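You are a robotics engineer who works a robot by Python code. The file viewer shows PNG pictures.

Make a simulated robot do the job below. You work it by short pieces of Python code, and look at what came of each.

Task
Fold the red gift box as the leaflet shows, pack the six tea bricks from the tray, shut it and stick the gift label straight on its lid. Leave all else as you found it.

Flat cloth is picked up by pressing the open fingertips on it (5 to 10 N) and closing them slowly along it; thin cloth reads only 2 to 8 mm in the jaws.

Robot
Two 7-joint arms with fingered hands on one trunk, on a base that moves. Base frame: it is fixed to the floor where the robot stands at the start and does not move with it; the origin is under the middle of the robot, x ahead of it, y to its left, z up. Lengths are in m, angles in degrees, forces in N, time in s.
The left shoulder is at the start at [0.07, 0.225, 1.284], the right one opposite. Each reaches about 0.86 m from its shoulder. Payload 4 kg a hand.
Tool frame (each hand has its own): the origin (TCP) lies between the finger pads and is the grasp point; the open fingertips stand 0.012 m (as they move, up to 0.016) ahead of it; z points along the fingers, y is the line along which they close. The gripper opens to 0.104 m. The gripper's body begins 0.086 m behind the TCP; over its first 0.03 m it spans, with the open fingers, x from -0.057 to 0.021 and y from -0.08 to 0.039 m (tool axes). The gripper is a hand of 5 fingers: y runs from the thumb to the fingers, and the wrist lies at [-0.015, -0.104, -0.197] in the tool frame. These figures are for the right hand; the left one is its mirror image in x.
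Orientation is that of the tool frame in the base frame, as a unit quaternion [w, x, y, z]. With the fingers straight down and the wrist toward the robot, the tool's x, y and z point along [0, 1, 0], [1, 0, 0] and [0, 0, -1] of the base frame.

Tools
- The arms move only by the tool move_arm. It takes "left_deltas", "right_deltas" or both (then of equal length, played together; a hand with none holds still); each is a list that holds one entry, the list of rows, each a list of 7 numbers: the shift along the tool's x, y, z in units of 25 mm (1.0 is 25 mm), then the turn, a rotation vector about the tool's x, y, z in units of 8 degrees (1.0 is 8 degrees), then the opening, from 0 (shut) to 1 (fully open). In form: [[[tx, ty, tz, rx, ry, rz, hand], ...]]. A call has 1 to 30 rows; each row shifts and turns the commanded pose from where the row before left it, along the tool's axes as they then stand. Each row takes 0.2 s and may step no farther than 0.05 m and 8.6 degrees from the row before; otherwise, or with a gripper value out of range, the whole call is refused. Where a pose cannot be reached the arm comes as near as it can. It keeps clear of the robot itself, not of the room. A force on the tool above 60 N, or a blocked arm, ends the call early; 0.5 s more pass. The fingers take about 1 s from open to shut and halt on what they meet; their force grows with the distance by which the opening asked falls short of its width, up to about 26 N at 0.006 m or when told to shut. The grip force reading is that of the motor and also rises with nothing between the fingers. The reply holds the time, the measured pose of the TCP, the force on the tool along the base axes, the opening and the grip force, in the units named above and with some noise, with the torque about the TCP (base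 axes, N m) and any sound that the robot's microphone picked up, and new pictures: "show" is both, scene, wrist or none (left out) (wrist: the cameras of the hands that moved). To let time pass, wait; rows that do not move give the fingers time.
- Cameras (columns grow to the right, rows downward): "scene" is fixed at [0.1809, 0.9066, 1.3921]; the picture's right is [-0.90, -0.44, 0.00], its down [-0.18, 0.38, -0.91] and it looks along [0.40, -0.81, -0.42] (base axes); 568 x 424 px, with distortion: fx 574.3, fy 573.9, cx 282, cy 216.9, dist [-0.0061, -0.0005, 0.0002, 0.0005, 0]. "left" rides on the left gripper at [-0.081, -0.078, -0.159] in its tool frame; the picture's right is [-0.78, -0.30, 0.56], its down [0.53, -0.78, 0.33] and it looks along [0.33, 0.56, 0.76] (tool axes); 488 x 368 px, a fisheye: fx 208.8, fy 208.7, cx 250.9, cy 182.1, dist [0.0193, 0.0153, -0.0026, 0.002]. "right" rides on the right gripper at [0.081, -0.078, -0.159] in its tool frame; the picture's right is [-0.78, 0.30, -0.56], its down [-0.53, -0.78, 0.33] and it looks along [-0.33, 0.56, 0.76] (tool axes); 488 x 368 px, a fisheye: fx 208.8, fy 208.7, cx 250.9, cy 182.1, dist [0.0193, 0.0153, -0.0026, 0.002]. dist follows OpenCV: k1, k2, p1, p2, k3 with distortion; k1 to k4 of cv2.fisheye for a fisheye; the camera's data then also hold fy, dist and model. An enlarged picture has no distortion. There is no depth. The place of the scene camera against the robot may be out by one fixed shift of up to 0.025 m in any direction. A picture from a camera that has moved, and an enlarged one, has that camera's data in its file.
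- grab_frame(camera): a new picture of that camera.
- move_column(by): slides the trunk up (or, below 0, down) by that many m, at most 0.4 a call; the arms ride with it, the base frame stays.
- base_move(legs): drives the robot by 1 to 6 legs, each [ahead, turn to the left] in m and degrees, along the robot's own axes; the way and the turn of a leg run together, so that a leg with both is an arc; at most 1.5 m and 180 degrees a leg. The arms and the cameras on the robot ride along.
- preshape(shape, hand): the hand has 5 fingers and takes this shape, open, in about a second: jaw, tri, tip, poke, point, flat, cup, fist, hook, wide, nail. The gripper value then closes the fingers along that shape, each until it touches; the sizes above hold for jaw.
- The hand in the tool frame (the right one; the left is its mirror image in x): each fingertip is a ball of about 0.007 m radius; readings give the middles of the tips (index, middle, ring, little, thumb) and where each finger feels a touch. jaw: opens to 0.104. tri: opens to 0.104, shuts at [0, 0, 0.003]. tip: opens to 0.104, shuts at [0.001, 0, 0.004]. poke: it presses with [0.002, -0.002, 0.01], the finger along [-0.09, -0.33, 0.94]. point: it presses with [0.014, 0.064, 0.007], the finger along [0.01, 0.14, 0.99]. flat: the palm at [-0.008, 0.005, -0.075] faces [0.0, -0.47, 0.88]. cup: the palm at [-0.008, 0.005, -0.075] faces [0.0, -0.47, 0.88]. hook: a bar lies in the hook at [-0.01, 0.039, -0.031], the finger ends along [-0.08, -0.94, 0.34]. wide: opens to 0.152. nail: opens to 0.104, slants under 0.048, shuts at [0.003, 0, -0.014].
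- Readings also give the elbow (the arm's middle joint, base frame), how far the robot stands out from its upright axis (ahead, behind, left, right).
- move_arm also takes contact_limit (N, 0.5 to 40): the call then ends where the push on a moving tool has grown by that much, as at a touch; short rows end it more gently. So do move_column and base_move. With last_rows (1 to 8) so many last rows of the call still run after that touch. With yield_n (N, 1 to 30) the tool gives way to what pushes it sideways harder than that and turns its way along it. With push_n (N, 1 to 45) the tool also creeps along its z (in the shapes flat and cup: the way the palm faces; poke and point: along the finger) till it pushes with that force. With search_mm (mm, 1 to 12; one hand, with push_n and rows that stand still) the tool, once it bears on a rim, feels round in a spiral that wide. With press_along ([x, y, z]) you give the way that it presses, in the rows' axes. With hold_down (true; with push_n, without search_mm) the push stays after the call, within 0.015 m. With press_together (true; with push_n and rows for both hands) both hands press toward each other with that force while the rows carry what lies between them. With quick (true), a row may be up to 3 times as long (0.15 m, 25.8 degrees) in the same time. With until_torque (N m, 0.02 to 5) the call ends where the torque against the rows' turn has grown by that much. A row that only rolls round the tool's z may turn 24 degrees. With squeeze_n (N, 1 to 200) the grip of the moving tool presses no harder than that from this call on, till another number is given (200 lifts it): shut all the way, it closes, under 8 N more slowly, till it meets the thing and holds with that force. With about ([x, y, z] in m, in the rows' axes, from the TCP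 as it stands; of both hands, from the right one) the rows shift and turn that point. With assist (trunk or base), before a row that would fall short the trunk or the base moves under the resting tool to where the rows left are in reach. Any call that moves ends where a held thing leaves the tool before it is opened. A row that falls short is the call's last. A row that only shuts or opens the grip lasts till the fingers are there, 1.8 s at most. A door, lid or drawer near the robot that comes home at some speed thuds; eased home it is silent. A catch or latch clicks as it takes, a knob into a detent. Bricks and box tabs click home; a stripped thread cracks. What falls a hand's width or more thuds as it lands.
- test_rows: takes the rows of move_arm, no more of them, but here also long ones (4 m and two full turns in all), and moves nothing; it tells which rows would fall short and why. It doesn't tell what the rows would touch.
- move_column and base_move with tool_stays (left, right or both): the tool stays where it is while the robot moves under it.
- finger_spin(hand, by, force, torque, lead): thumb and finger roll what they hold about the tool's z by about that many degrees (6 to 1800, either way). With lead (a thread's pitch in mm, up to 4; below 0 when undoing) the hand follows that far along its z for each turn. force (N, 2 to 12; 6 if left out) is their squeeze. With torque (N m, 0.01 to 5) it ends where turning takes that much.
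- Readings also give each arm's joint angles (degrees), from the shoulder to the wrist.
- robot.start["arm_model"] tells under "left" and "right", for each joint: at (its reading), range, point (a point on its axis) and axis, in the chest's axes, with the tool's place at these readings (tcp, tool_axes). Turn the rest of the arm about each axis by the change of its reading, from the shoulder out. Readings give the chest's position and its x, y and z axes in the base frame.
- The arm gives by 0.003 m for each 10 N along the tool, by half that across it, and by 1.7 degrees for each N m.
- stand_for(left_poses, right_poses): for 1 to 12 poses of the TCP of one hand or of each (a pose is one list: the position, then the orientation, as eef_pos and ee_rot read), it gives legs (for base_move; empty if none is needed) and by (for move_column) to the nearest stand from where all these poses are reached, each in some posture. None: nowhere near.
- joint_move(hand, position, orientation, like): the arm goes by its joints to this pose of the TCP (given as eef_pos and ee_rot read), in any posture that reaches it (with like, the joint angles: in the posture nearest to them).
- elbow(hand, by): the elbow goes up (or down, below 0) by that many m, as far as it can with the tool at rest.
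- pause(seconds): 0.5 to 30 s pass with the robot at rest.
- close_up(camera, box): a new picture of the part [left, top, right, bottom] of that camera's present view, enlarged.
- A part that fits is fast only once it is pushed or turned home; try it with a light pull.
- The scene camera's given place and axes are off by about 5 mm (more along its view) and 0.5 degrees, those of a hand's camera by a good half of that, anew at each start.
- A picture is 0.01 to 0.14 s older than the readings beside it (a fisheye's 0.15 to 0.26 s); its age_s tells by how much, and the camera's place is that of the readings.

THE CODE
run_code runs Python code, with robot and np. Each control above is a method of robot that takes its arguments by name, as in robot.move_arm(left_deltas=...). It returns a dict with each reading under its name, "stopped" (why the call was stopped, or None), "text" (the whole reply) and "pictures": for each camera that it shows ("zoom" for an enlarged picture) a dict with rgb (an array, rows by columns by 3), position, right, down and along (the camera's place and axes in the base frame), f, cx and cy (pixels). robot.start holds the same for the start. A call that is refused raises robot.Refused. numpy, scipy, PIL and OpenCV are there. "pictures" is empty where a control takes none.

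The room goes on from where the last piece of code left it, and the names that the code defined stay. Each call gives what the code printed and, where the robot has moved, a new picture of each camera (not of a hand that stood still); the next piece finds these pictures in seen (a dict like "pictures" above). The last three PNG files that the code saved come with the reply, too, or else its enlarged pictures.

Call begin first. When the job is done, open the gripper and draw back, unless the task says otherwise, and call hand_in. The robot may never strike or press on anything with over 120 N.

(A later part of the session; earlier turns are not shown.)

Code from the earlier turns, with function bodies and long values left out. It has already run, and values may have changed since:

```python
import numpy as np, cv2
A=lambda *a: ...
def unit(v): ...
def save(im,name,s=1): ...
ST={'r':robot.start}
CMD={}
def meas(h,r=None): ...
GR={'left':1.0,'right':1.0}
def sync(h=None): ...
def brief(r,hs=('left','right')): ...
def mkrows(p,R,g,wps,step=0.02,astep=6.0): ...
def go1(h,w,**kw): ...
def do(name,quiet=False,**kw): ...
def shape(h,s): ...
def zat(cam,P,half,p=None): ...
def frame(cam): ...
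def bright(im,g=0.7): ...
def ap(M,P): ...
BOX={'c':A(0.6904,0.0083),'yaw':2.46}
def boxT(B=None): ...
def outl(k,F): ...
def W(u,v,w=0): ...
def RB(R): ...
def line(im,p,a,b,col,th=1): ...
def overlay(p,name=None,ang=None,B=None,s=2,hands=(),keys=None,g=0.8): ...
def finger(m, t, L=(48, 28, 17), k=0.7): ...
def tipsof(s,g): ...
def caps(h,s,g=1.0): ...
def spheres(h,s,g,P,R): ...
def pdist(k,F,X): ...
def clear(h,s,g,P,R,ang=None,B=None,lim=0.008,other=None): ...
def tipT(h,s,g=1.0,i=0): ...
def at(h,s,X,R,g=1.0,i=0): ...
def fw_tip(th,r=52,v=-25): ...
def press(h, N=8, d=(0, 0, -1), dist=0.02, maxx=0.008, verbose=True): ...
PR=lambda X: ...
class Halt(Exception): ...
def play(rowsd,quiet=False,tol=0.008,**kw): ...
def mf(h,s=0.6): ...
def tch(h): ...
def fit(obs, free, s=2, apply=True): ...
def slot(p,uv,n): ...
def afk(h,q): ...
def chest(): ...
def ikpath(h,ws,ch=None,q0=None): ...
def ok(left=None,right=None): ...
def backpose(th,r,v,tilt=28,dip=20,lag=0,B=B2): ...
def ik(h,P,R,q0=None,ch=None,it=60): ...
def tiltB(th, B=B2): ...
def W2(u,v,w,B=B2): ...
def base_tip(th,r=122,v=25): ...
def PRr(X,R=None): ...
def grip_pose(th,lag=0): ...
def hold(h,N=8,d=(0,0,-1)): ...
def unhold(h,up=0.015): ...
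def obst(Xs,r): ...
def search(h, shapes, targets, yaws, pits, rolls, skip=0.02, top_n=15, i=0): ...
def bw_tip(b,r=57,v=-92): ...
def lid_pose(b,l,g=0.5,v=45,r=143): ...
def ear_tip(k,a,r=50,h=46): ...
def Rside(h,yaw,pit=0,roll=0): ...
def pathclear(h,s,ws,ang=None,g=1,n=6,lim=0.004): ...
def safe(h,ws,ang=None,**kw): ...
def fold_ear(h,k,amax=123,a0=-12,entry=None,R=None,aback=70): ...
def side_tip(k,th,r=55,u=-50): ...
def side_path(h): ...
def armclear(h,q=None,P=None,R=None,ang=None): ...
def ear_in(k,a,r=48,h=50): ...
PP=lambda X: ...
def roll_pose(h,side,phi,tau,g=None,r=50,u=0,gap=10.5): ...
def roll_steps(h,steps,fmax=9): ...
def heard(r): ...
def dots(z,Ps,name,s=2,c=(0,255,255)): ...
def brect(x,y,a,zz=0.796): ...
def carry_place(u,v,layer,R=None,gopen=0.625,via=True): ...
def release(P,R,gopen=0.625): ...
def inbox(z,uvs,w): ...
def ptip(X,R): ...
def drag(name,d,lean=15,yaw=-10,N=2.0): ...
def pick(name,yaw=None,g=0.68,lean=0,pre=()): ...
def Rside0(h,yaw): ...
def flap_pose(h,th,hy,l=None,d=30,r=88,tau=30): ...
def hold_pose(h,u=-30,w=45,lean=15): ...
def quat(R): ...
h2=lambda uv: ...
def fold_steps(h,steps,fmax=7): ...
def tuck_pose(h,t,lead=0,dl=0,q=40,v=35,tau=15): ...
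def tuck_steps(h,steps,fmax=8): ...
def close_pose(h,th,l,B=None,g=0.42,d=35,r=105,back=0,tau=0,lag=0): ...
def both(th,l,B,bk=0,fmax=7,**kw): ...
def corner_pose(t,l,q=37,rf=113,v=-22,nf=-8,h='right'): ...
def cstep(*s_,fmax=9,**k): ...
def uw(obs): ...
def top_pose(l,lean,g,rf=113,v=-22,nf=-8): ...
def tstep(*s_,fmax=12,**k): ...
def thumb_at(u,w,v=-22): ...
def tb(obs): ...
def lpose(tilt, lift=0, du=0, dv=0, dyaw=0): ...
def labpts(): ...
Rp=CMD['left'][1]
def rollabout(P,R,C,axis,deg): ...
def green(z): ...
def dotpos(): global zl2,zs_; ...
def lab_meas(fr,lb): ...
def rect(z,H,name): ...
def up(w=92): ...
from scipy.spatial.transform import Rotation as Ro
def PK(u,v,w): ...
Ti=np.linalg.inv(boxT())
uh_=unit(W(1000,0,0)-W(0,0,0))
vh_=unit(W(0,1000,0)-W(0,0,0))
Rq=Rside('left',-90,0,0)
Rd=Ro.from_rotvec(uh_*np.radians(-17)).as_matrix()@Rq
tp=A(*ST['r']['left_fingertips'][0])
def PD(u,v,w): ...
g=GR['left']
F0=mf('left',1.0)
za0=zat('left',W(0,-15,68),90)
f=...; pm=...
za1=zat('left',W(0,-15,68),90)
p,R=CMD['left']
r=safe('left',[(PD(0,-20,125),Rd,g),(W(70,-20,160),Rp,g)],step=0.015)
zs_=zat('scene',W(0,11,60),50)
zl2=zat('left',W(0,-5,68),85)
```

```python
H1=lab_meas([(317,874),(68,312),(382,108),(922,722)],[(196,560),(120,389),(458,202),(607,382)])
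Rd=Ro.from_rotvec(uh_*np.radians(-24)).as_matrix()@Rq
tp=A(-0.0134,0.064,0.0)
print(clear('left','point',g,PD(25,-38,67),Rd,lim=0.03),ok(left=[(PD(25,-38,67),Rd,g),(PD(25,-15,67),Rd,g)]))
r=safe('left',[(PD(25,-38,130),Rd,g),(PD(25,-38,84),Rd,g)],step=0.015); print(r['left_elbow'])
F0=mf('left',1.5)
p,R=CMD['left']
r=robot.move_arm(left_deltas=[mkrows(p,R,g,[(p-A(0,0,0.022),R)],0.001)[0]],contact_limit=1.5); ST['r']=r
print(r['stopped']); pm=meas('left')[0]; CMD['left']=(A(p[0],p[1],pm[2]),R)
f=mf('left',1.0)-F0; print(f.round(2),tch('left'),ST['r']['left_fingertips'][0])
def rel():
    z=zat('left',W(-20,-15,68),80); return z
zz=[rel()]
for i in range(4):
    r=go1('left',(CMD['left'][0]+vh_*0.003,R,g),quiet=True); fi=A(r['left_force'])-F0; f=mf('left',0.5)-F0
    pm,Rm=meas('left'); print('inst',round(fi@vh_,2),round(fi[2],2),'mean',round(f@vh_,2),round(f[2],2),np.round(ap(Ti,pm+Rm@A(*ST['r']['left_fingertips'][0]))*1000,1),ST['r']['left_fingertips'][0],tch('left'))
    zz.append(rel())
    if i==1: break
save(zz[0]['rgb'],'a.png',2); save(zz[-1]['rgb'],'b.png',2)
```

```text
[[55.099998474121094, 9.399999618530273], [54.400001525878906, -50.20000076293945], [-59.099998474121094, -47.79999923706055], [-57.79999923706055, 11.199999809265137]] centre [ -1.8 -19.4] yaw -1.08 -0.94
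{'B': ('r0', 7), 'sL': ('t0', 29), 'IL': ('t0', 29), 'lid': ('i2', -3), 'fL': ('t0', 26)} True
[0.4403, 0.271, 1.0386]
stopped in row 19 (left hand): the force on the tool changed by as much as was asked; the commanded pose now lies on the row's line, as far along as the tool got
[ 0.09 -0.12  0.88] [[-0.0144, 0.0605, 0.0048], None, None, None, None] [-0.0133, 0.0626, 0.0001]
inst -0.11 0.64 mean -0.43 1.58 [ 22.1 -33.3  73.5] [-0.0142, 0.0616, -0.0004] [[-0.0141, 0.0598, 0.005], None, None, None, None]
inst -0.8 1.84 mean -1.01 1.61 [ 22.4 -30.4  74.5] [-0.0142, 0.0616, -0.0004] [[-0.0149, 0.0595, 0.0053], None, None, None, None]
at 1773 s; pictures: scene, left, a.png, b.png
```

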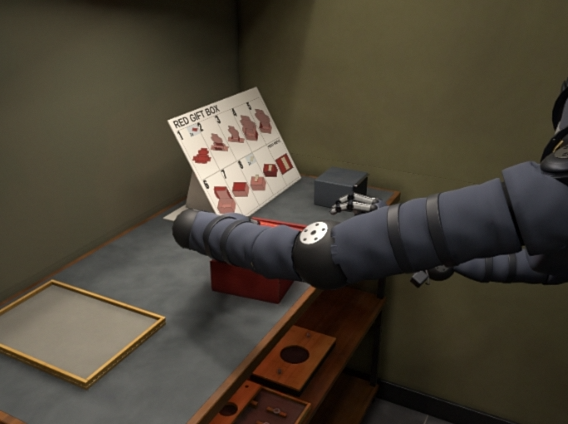

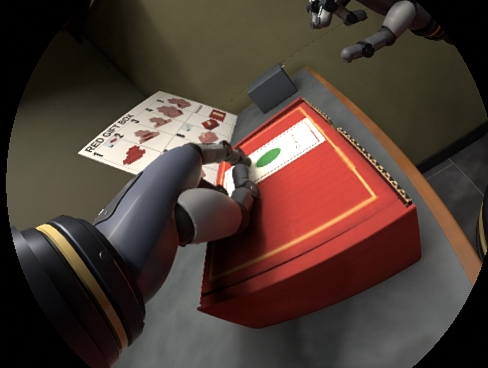

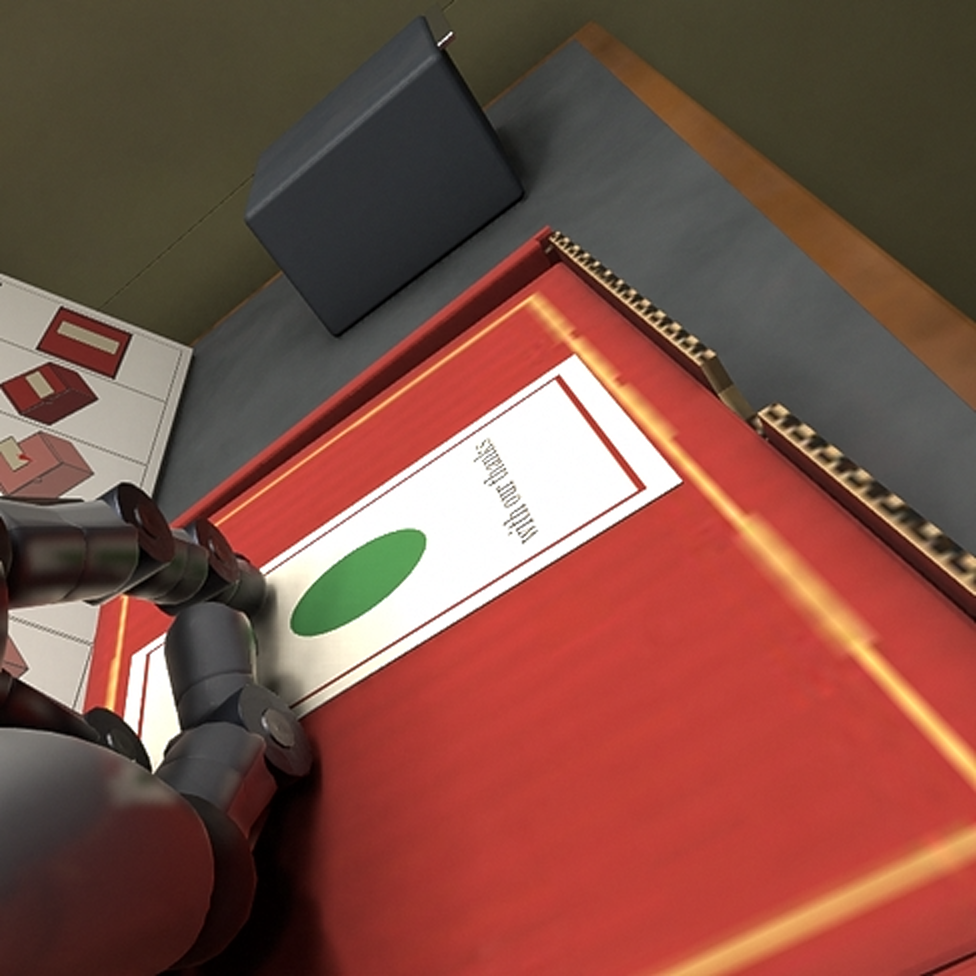

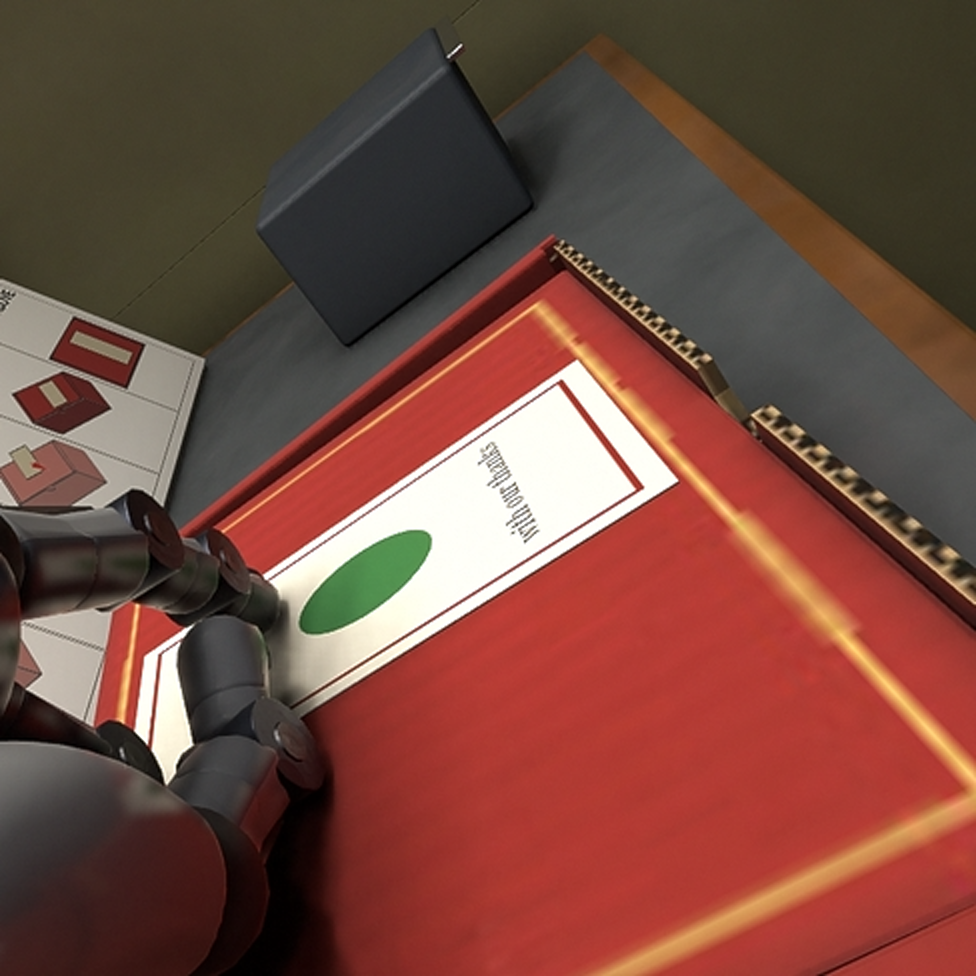

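```python
for i in range(4):
    r=go1('left',(CMD['left'][0]+vh_*0.003,R,g),quiet=True); fi=A(r['left_force'])-F0; f=mf('left',0.8)-F0
    pm,Rm=meas('left'); print('inst',round(fi@vh_,2),round(fi[2],2),'mean',round(f@vh_,2),round(f[2],2),np.round(ap(Ti,pm+Rm@A(*ST['r']['left_fingertips'][0]))*1000,1),ST['r']['left_fingertips'][0],tch('left'))
save(rel()['rgb'],'a.png',2)
p,R=CMD['left']
go1('left',(p+A(0,0,0.02),R,g),step=0.004,quiet=True)
r=safe('left',[(PD(25,-20,130),Rd,g),(W(70,-20,160),Rp,g)],step=0.015)
do('pause',quiet=True,seconds=0.8)
zs_=zat('scene',W(0,11,60),50); save(zs_['rgb'],'s.png',2)
zl2=zat('left',W(0,-5,68),85); save(zl2['rgb'],'l.png',2)
```

```text
inst 0.17 0.94 mean 0.05 1.04 [ 22.9 -28.5  73. ] [-0.0139, 0.0632, -0.0002] [[-0.0142, 0.0609, 0.0059], None, None, None, None]
inst -0.51 0.94 mean -0.43 0.98 [ 21.6 -23.5  73.4] [-0.0143, 0.061, -0.0003] [[-0.0139, 0.0601, 0.0055], None, None, None, None]
inst -0.48 1.14 mean 0.03 1.27 [ 22.  -22.   73.4] [-0.0139, 0.0617, 0.0002] [[-0.0126, 0.0596, 0.0058], None, None, None, None]
inst -0.88 0.64 mean -0.61 0.69 [ 22.7 -20.5  73.5] [-0.0137, 0.0634, 0.0002] [[-0.0136, 0.0605, 0.0045], None, None, None, None]
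at 1784 s; pictures: scene, left, a.png, s.png, l.png
```

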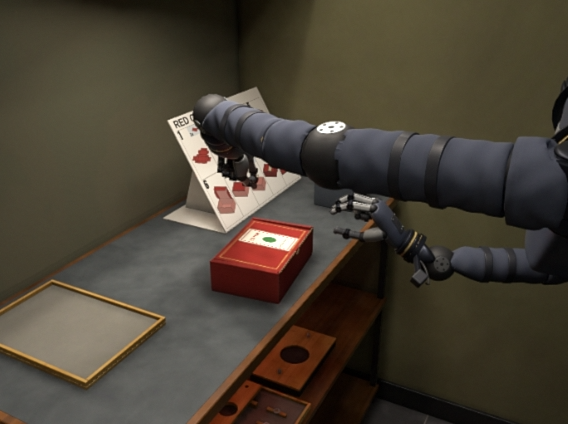

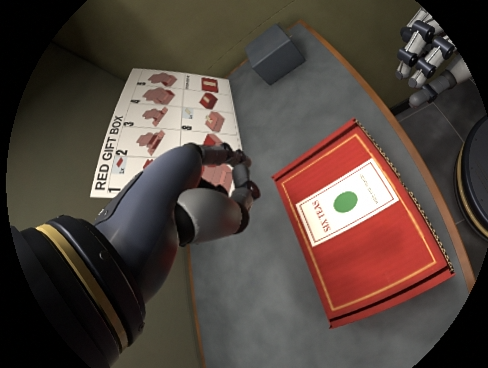

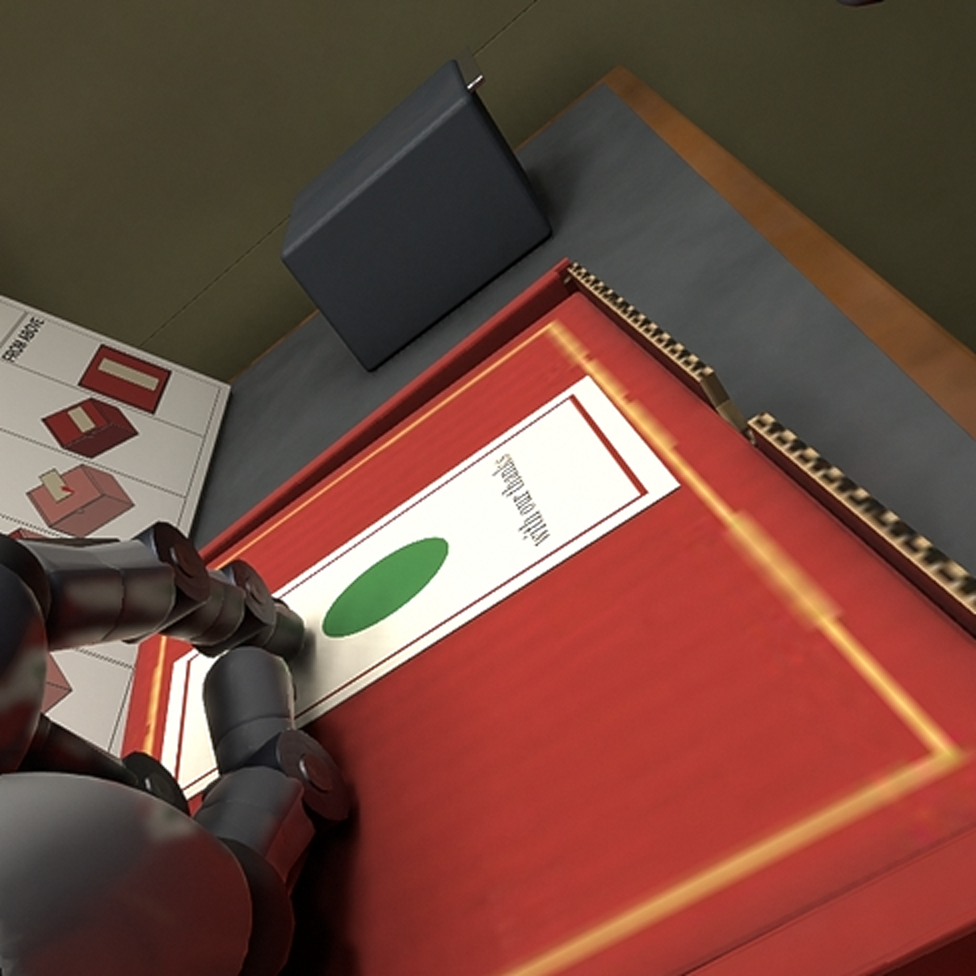

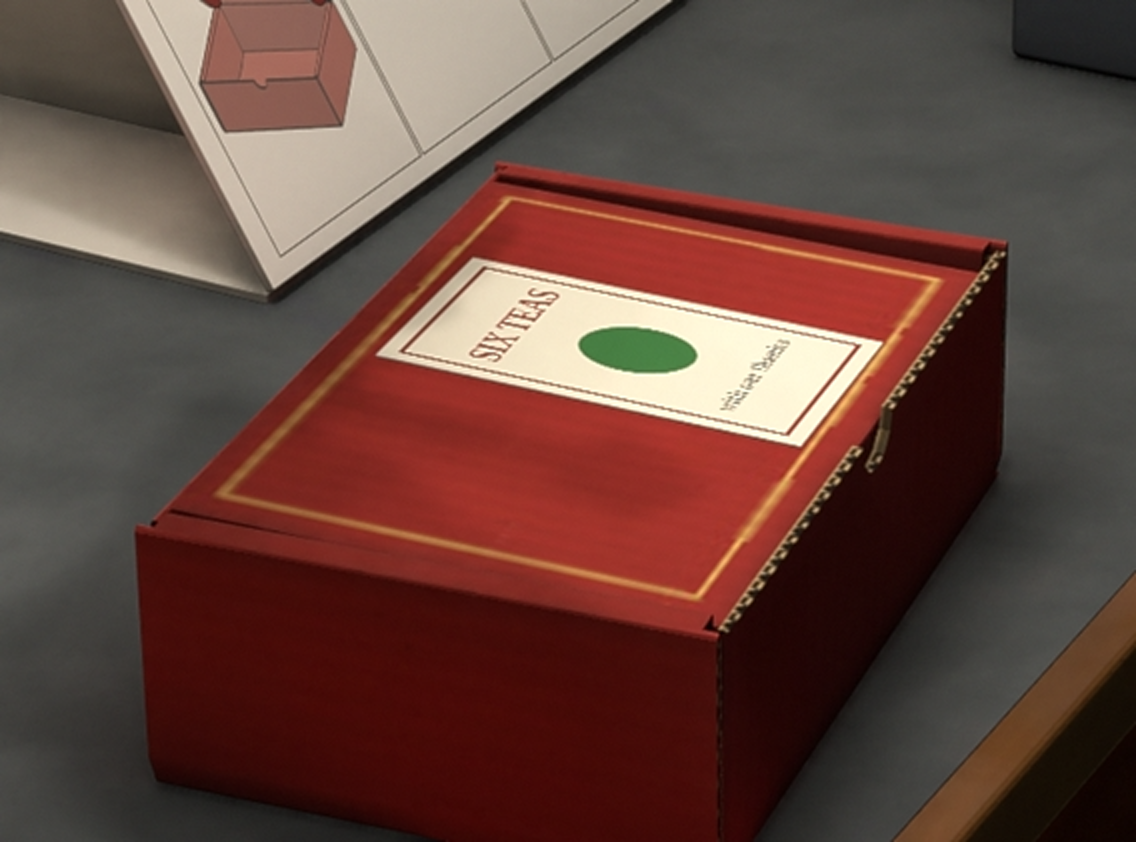

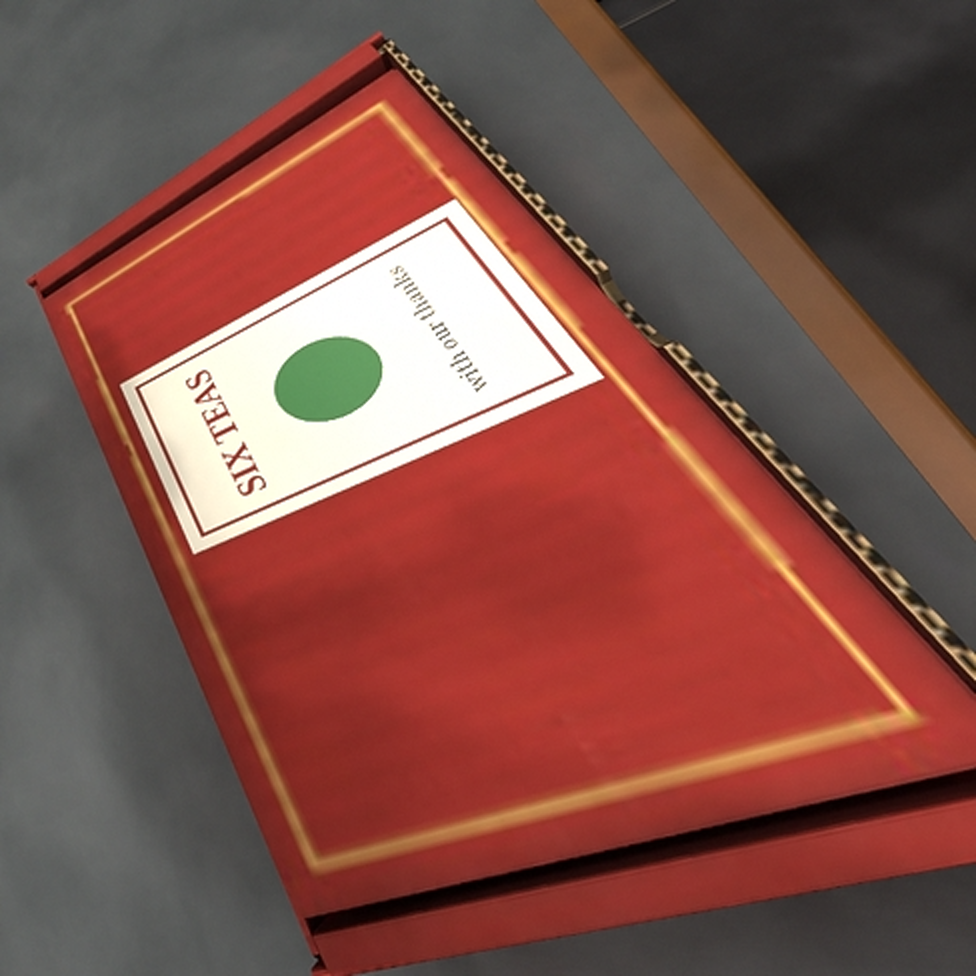

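```python
r=safe('left',[(W(10,-20,160),Rq,g)],step=0.02)
shape('left','fist'); g=GR['left']; print(g,ST['r']['left_fingertips'])
for w in (95,85,80,75,70,60): print(w,clear('left','fist',g,W(0,-20,w),Rq,lim=0.03))
zs_=zat('scene',W(0,0,140),60); save(zs_['rgb'],'s.png',2)
zr2=zat('right',W(10,-20,180),60); save(bright(zr2['rgb']),'r.png',2)
```

```text
1.0 [[-0.0063, -0.006, -0.0569], [0.0096, -0.0087, -0.0544], [0.0253, -0.0104, -0.0563], [0.0379, -0.0111, -0.0619], [-0.0213, 0.0206, -0.0203]]
95 {}
85 {}
80 {'lid': ('t2', 27)}
75 {'lid': ('t2', 22)}
70 {'lid': ('t2', 17)}
60 {'lid': ('t2', 7)}
at 1786 s; pictures: scene, left, s.png, r.png
```

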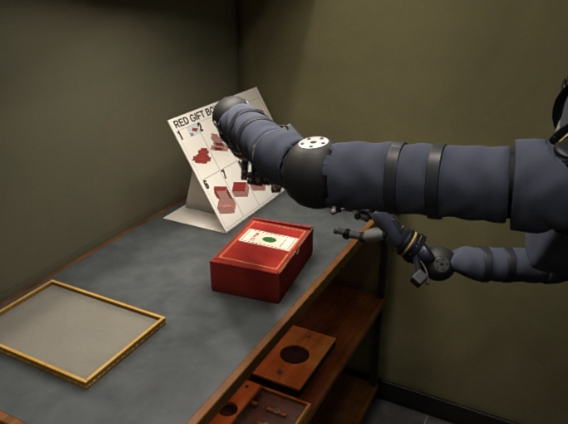

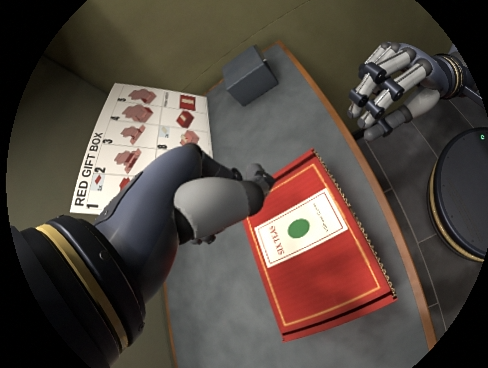

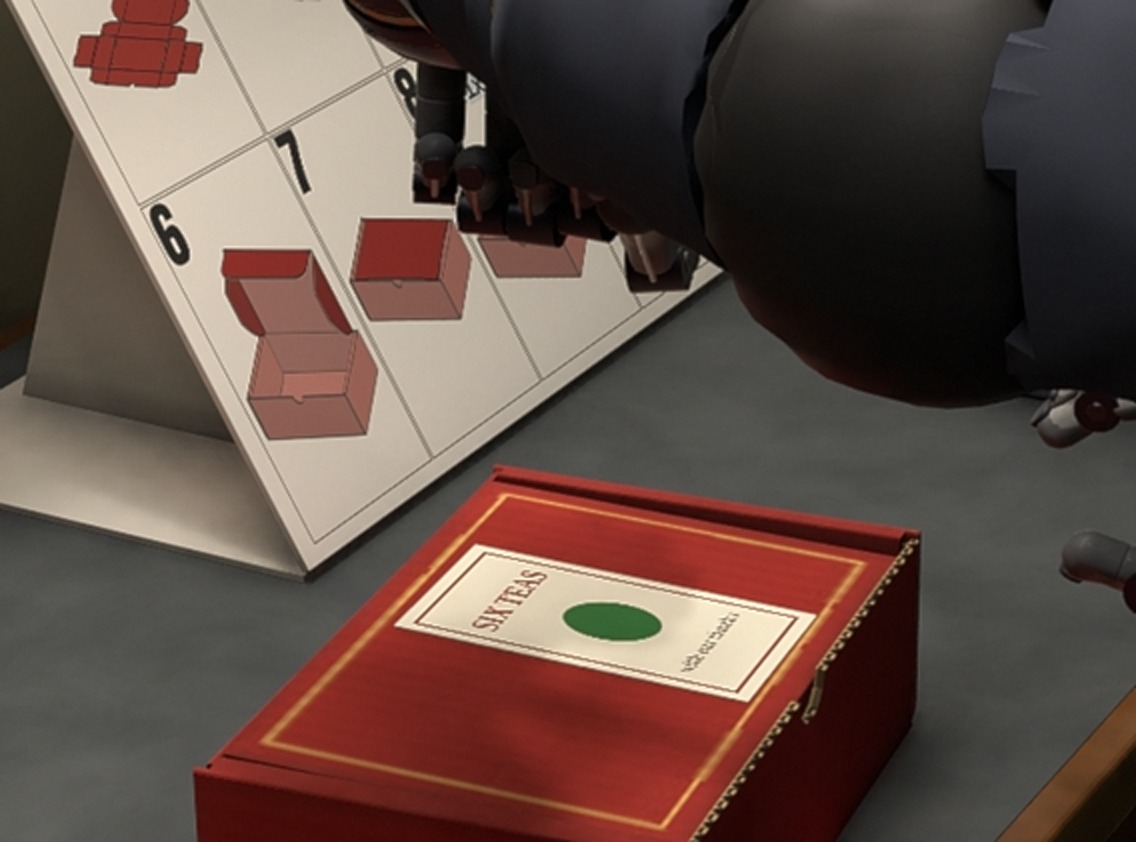

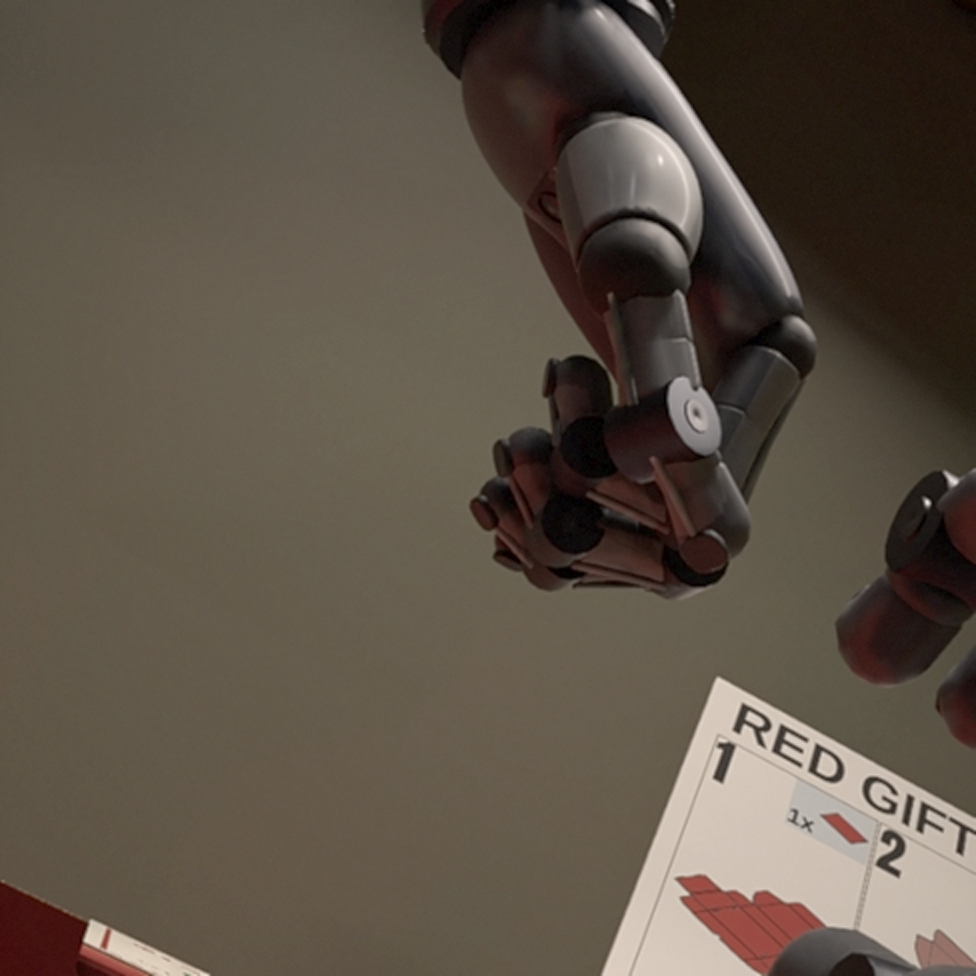

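```python
tp=A(-0.0213,0.0206,-0.0203)
def PT(u,v,w): return W(u,v,w+8)-Rq@tp
pts=((0,-20),(-22,-36),(-45,-37),(-45,-19),(-45,-3))
print([ok(left=[(PT(u,v,64),Rq,g)]) for u,v in pts])
r=safe('left',[(PT(0,-20,120),Rq,g),(PT(0,-20,86),Rq,g)],step=0.015)
def thumbpress(u,v,N=8):
    go1('left',(PT(u,v,84),Rq,g),step=0.012,quiet=True)
    go1('left',(PT(u,v,75),Rq,g),step=0.004,quiet=True)
    okp=press('left',N=N,dist=0.018,maxx=0.007,verbose=False); heard(ST['r'])
    r=do('pause',quiet=True,seconds=1.5); heard(r); pm,Rm=meas('left'); t=tch('left')
    print((u,v),okp,r['left_mean force'],[np.round(ap(Ti,pm+Rm@A(*x))*1000,1) if x else None for x in (t or [])])
    go1('left',(PT(u,v,84),Rq,g),step=0.004,quiet=True)
thumbpress(0,-20,10)
zs_=zat('scene',W(0,11,60),50); save(zs_['rgb'],'s.png',2)
```

```text
[True, True, True, True, True]
(0, -20) True [-1.19, 0.79, 8.92] [None, None, None, None, array([  3. , -16.6,  66.2])]
at 1800 s; pictures: scene, left, s.png
```

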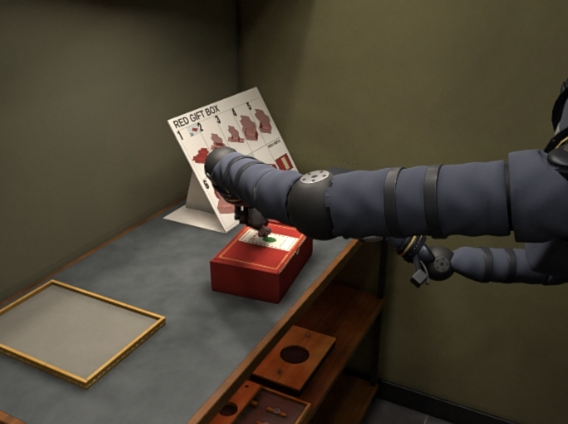

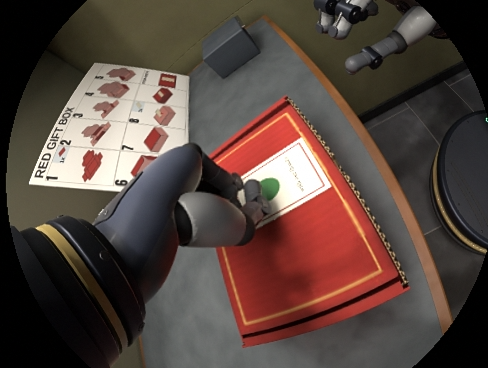

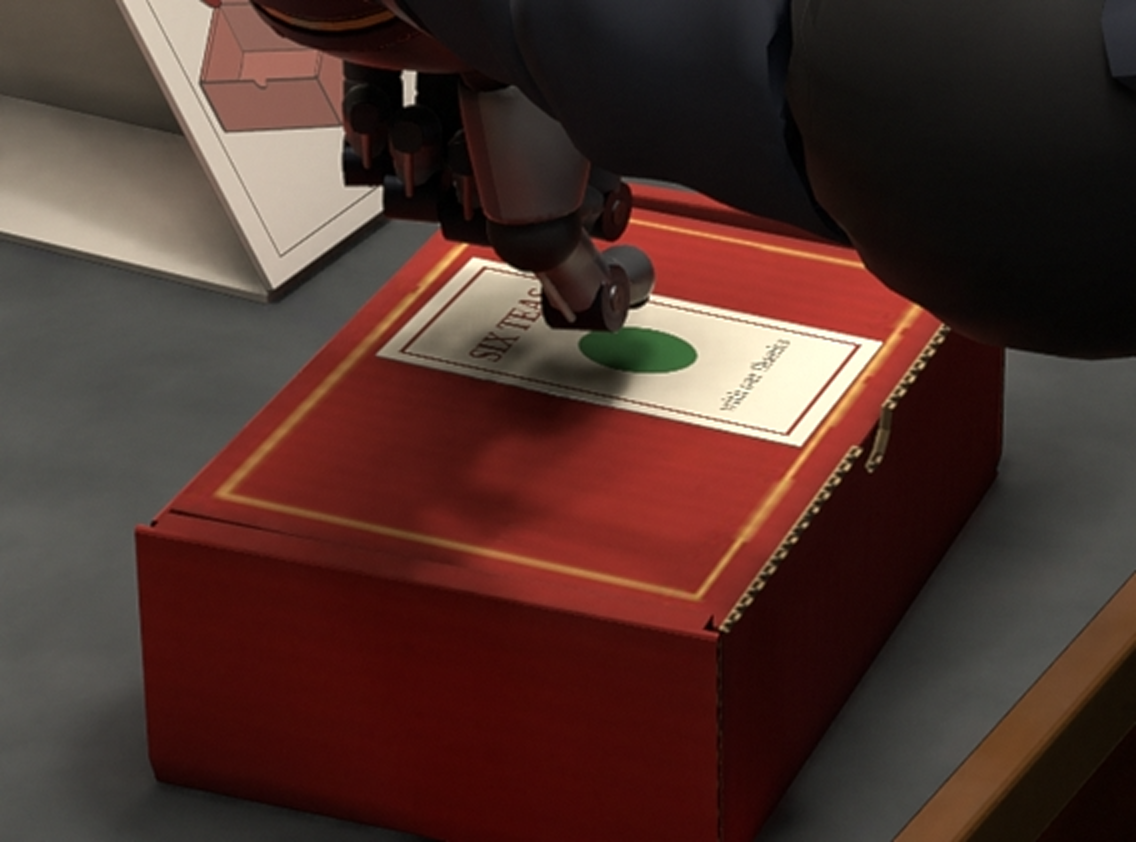

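```python
pts=((-25,-41),(-48,-41),(-48,-23),(-48,-7),(20,-42),(41,-42))
print([ok(left=[(PT(u,v,64),Rq,g)]) for u,v in pts])
for u,v in pts: thumbpress(u,v,8)
r=safe('left',[(PT(41,-42,120),Rq,g),(W(70,-20,160),Rp,g)],step=0.015)
do('pause',quiet=True,seconds=0.8)
zs_=zat('scene',W(0,11,60),50); save(zs_['rgb'],'s.png',2)
zl2=zat('left',W(0,-5,68),85); save(zl2['rgb'],'l.png',2)
```

```text
left hand would fall short: row 1 (row 1: the arm is stretched; short by 0.019 m and 0.0 degrees; no clear posture reaches the last pose from here; it does with the base 0.1 m ahead and 0.0 to the left; it does with the tool turned by [3.0, -30.0, 0.0] degrees about the base axes; with assist the robot looks for a place from which the rows are in reach)
left fingertips at the last pose, as now bent (base frame): [[0.75, -0.048, 0.891], [0.765, -0.044, 0.89], [0.78, -0.04, 0.895], [0.792, -0.039, 0.9], [0.739, -0.071, 0.852]]
[True, True, True, True, True, False]
(-25, -41) True [0.05, 2.85, 9.0] [None, None, None, None, array([-19.2, -38.9,  67.5])]
(-48, -41) True [0.53, 1.62, 8.5] [None, None, None, None, array([-45.5, -36.8,  65.6])]
(-48, -23) True [-0.16, 1.95, 8.03] [None, None, None, None, array([-44.5, -17.8,  64.9])]
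(-48, -7) True [0.04, 1.28, 5.92] [None, None, None, None, array([-44.4,  -4.4,  63.9])]
(20, -42) True [-0.09, 1.05, 7.42] [None, None, None, None, array([ 24.8, -38.9,  67.6])]
OFF left [-0.0172 -0.0031 -0.0002] 0.12083728053724403
t=1857.8 stop=None
 L p=[ 0.7407 -0.0546  0.8535] z=[ 0.  0. -1.] y=[ 0.1 -1.   0. ] F=[1.7, 0.1, 0.6] op=0.0960 gf=0.1
 R p=[ 0.5634 -0.1125  0.8988] z=[ 0.98  0.13 -0.15] y=[0.15 0.02 0.99] F=[0.3, 0.0, -0.5] op=0.0295 gf=0.1
   | left hand out of reach, approached as far as the arm can: row 1 (row 1: the arm is stretched; short by 0.006 m and 0.0 degrees)
   | left joints allow a turn about the tool's z of: [0.0, 0.0]
Traceback (most recent call last):
  File "code234", line 3, in <module>
    for u,v in pts: thumbpress(u,v,8)
                    ~~~~~~~~~~^^^^^^^
  File "code233", line 7, in thumbpress
    go1('left',(PT(u,v,84),Rq,g),step=0.012,quiet=True)
    ~~~^^^^^^^^^^^^^^^^^^^^^^^^^^^^^^^^^^^^^^^^^^^^^^^^
  File "code23", line 9, in play
    print('OFF',h,p-CMD[h][0],a); brief(r); raise Halt(h)
                                            ^^^^^^^^^^^^^
Halt: left
at 1858 s; pictures: scene, left
```

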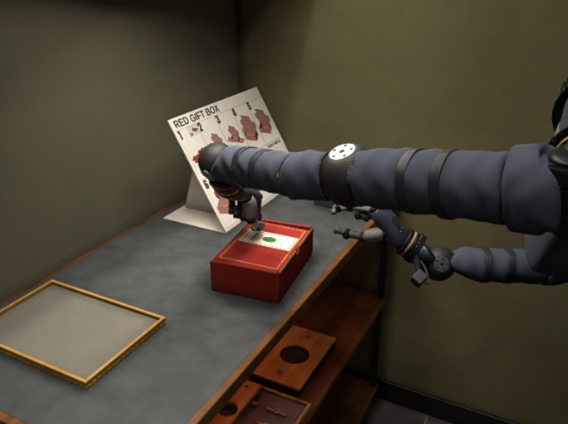

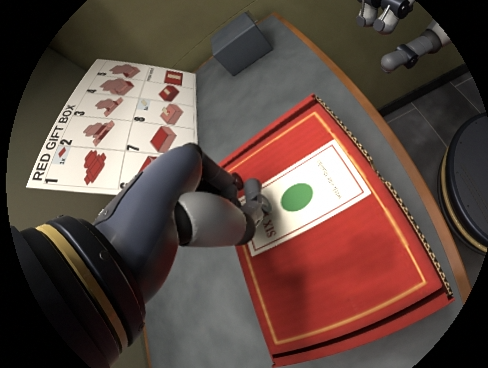

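```python
sync('left'); p,R=CMD['left']
go1('left',(p+A(-0.005,0.005,0.04),Rq,g),step=0.008,quiet=True)
r=safe('left',[(W(60,-20,160),Rp,g)],step=0.015)
do('pause',quiet=True,seconds=0.8)
zs_=zat('scene',W(0,11,60),50); save(zs_['rgb'],'s.png',2)
zl2=zat('left',W(0,-5,68),88); save(zl2['rgb'],'l.png',2)
```

```text
at 1862 s; pictures: scene, left, s.png, l.png
```

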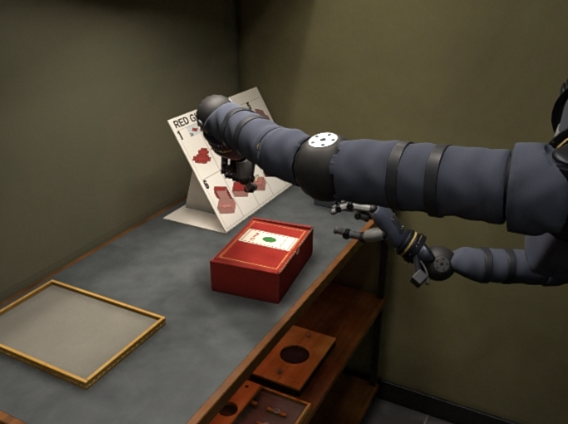

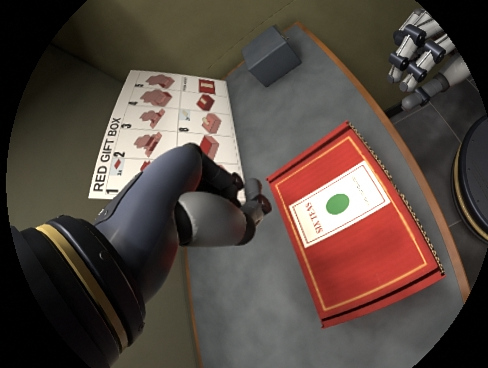

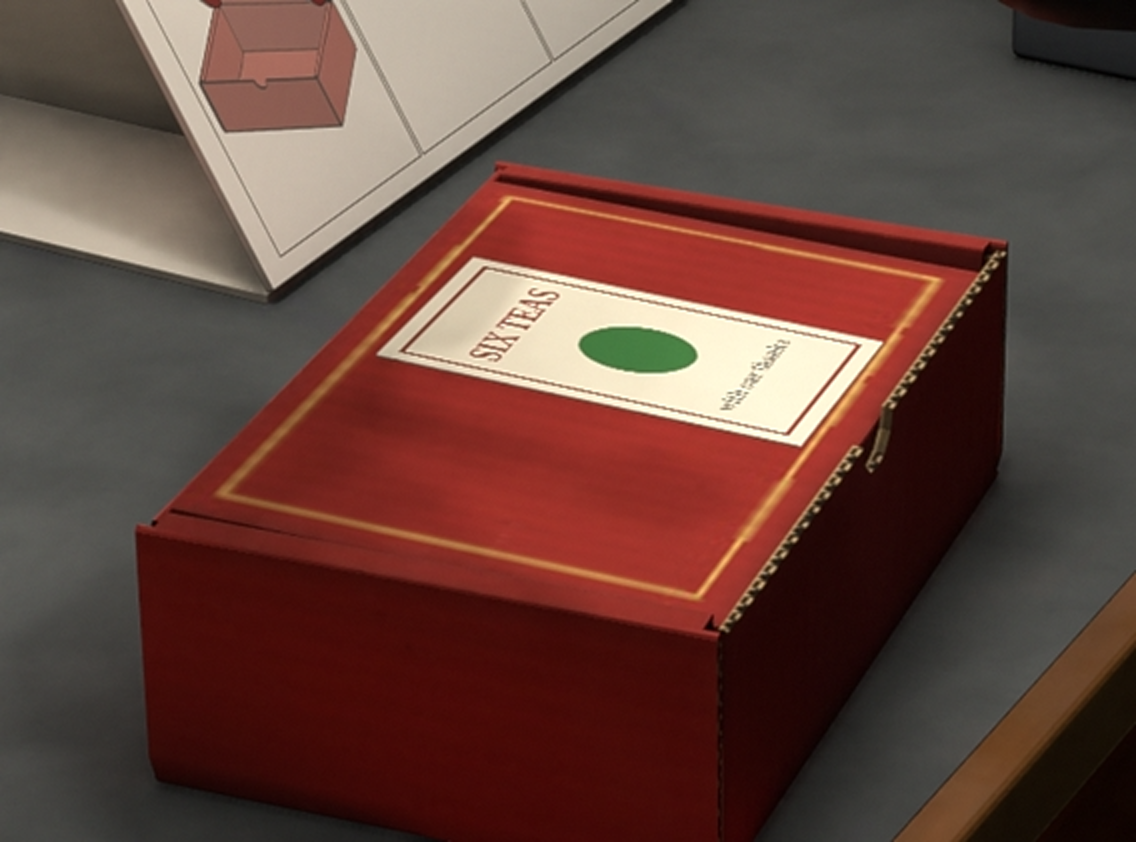

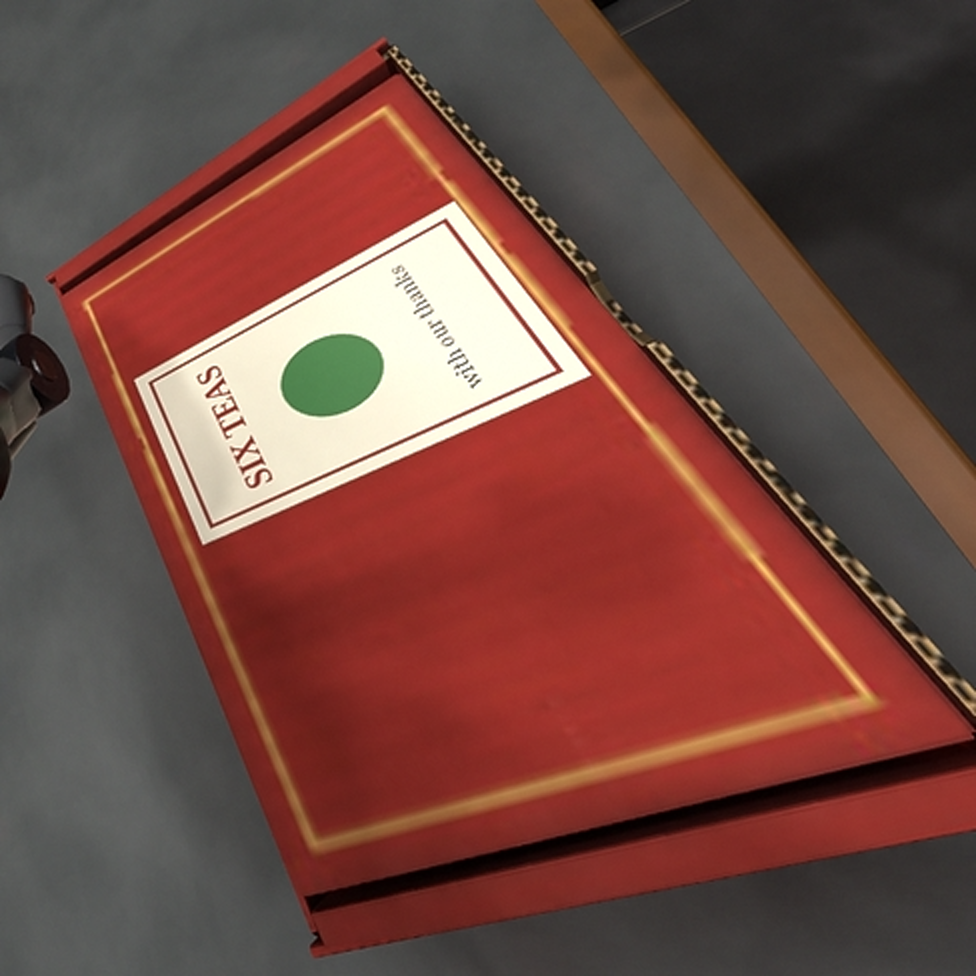

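```python
H1=lab_meas([(315,847),(86,304),(386,110),(874,703)],[(204,546),(134,380),(454,202),(590,377)])
p,R=CMD['left']
r=safe('left',[(A(0.66,0.05,1.03),R,g),(A(0.56,0.22,1.08),R,g)],step=0.025)
shape('left','jaw')
p,R=CMD['right']
r=safe('right',[(p+A(-0.02,-0.03,0.07),R,0.3),(p+A(-0.05,-0.12,0.14),R,0.3)],step=0.02)
shape('right','jaw')
r=do('pause',quiet=True,seconds=8); heard(r); brief(r); print(GR)
ps=frame('scene'); s0=robot.start['pictures']['scene']['rgb']
save(np.vstack([s0,ps['rgb']]),'a.png',1.4 if 0 else 1)
zs_=zat('scene',W(0,11,60),50); save(zs_['rgb'],'s.png',2)
lab_meas([(219,496),(507,197),(940,278),(699,598)],[(376,355),(473,257),(882,341),(801,446)]);
```

```text
[[55.400001525878906, 9.300000190734863], [54.70000076293945, -50.29999923706055], [-58.70000076293945, -48.20000076293945], [-57.599998474121094, 10.800000190734863]] centre [ -1.5 -19.6] yaw -0.88 -0.88
t=1877.6 stop=None
 L p=[0.5588 0.2205 1.0804] z=[ 0.08  0.01 -1.  ] y=[ 0.13 -0.99  0.  ] F=[0.0, 0.8, -0.2] op=0.0956 gf=0.0
 R p=[ 0.5136 -0.2331  1.041 ] z=[ 0.98  0.13 -0.15] y=[0.15 0.02 0.99] F=[-0.5, -0.5, -0.1] op=0.1038 gf=0.0
   | left_mean force: [-0.03, 0.0, -0.14]
   | right_mean force: [0.06, 0.04, 0.0]
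{'left': 1.0, 'right': 1.0}
[[55.5, 8.100000381469727], [54.70000076293945, -51.0], [-57.900001525878906, -48.20000076293945], [-57.5, 10.899999618530273]] centre [ -1.3 -20.1] yaw -1.43 -0.55
at 1878 s; pictures: scene, right, left, a.png, s.png
```

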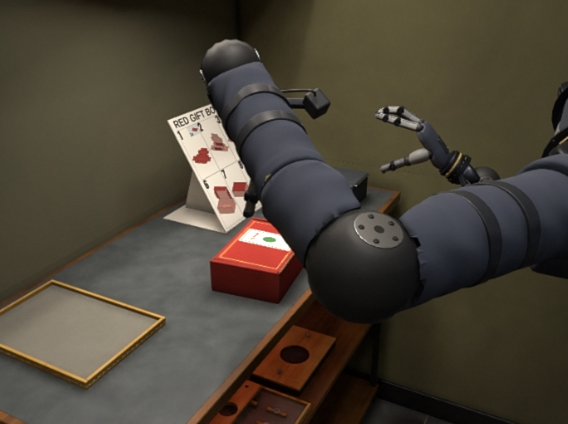

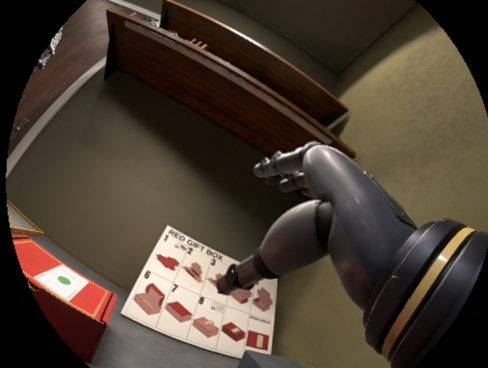

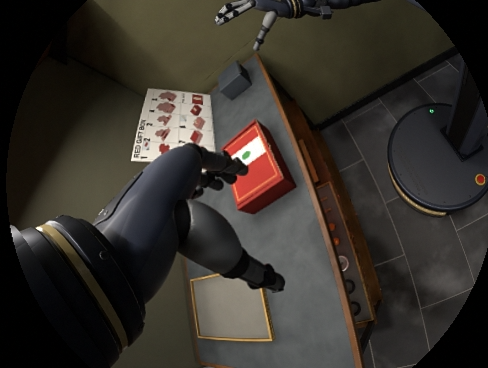

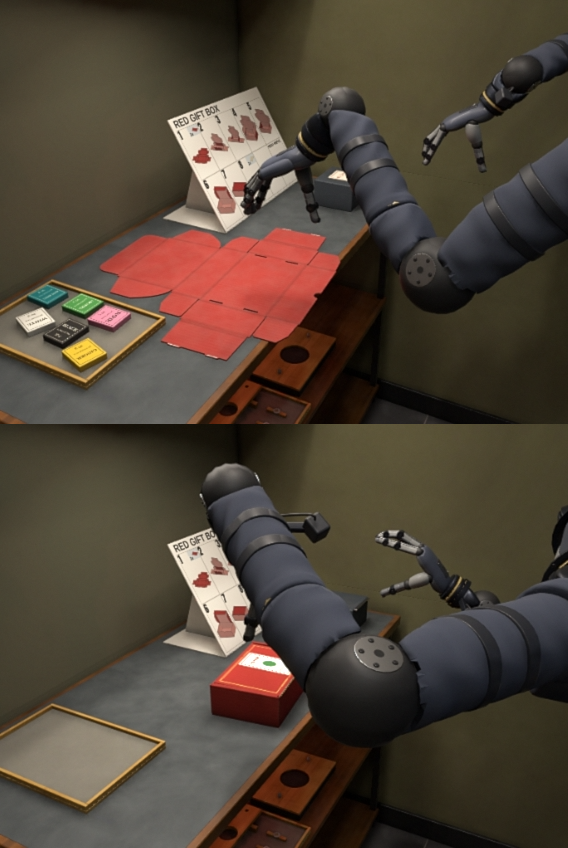

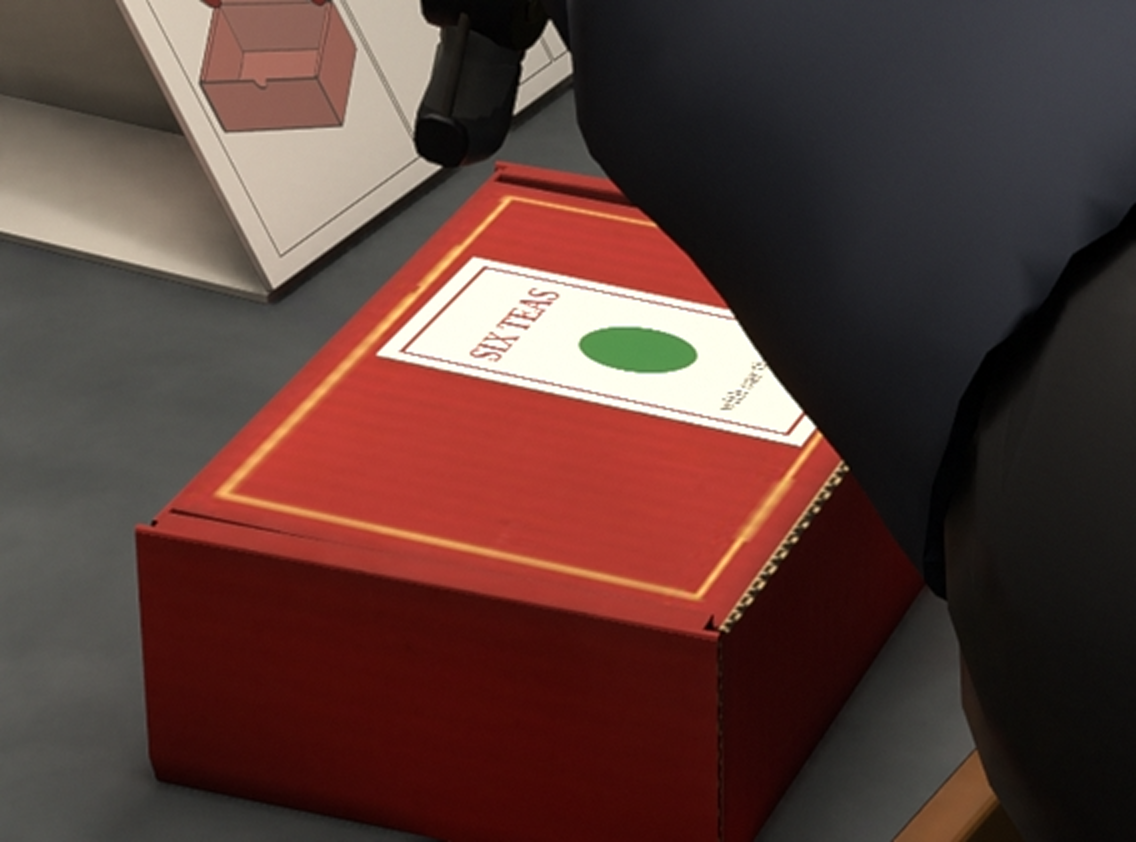

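Request:
hand_in()

```text
Handed in.
```

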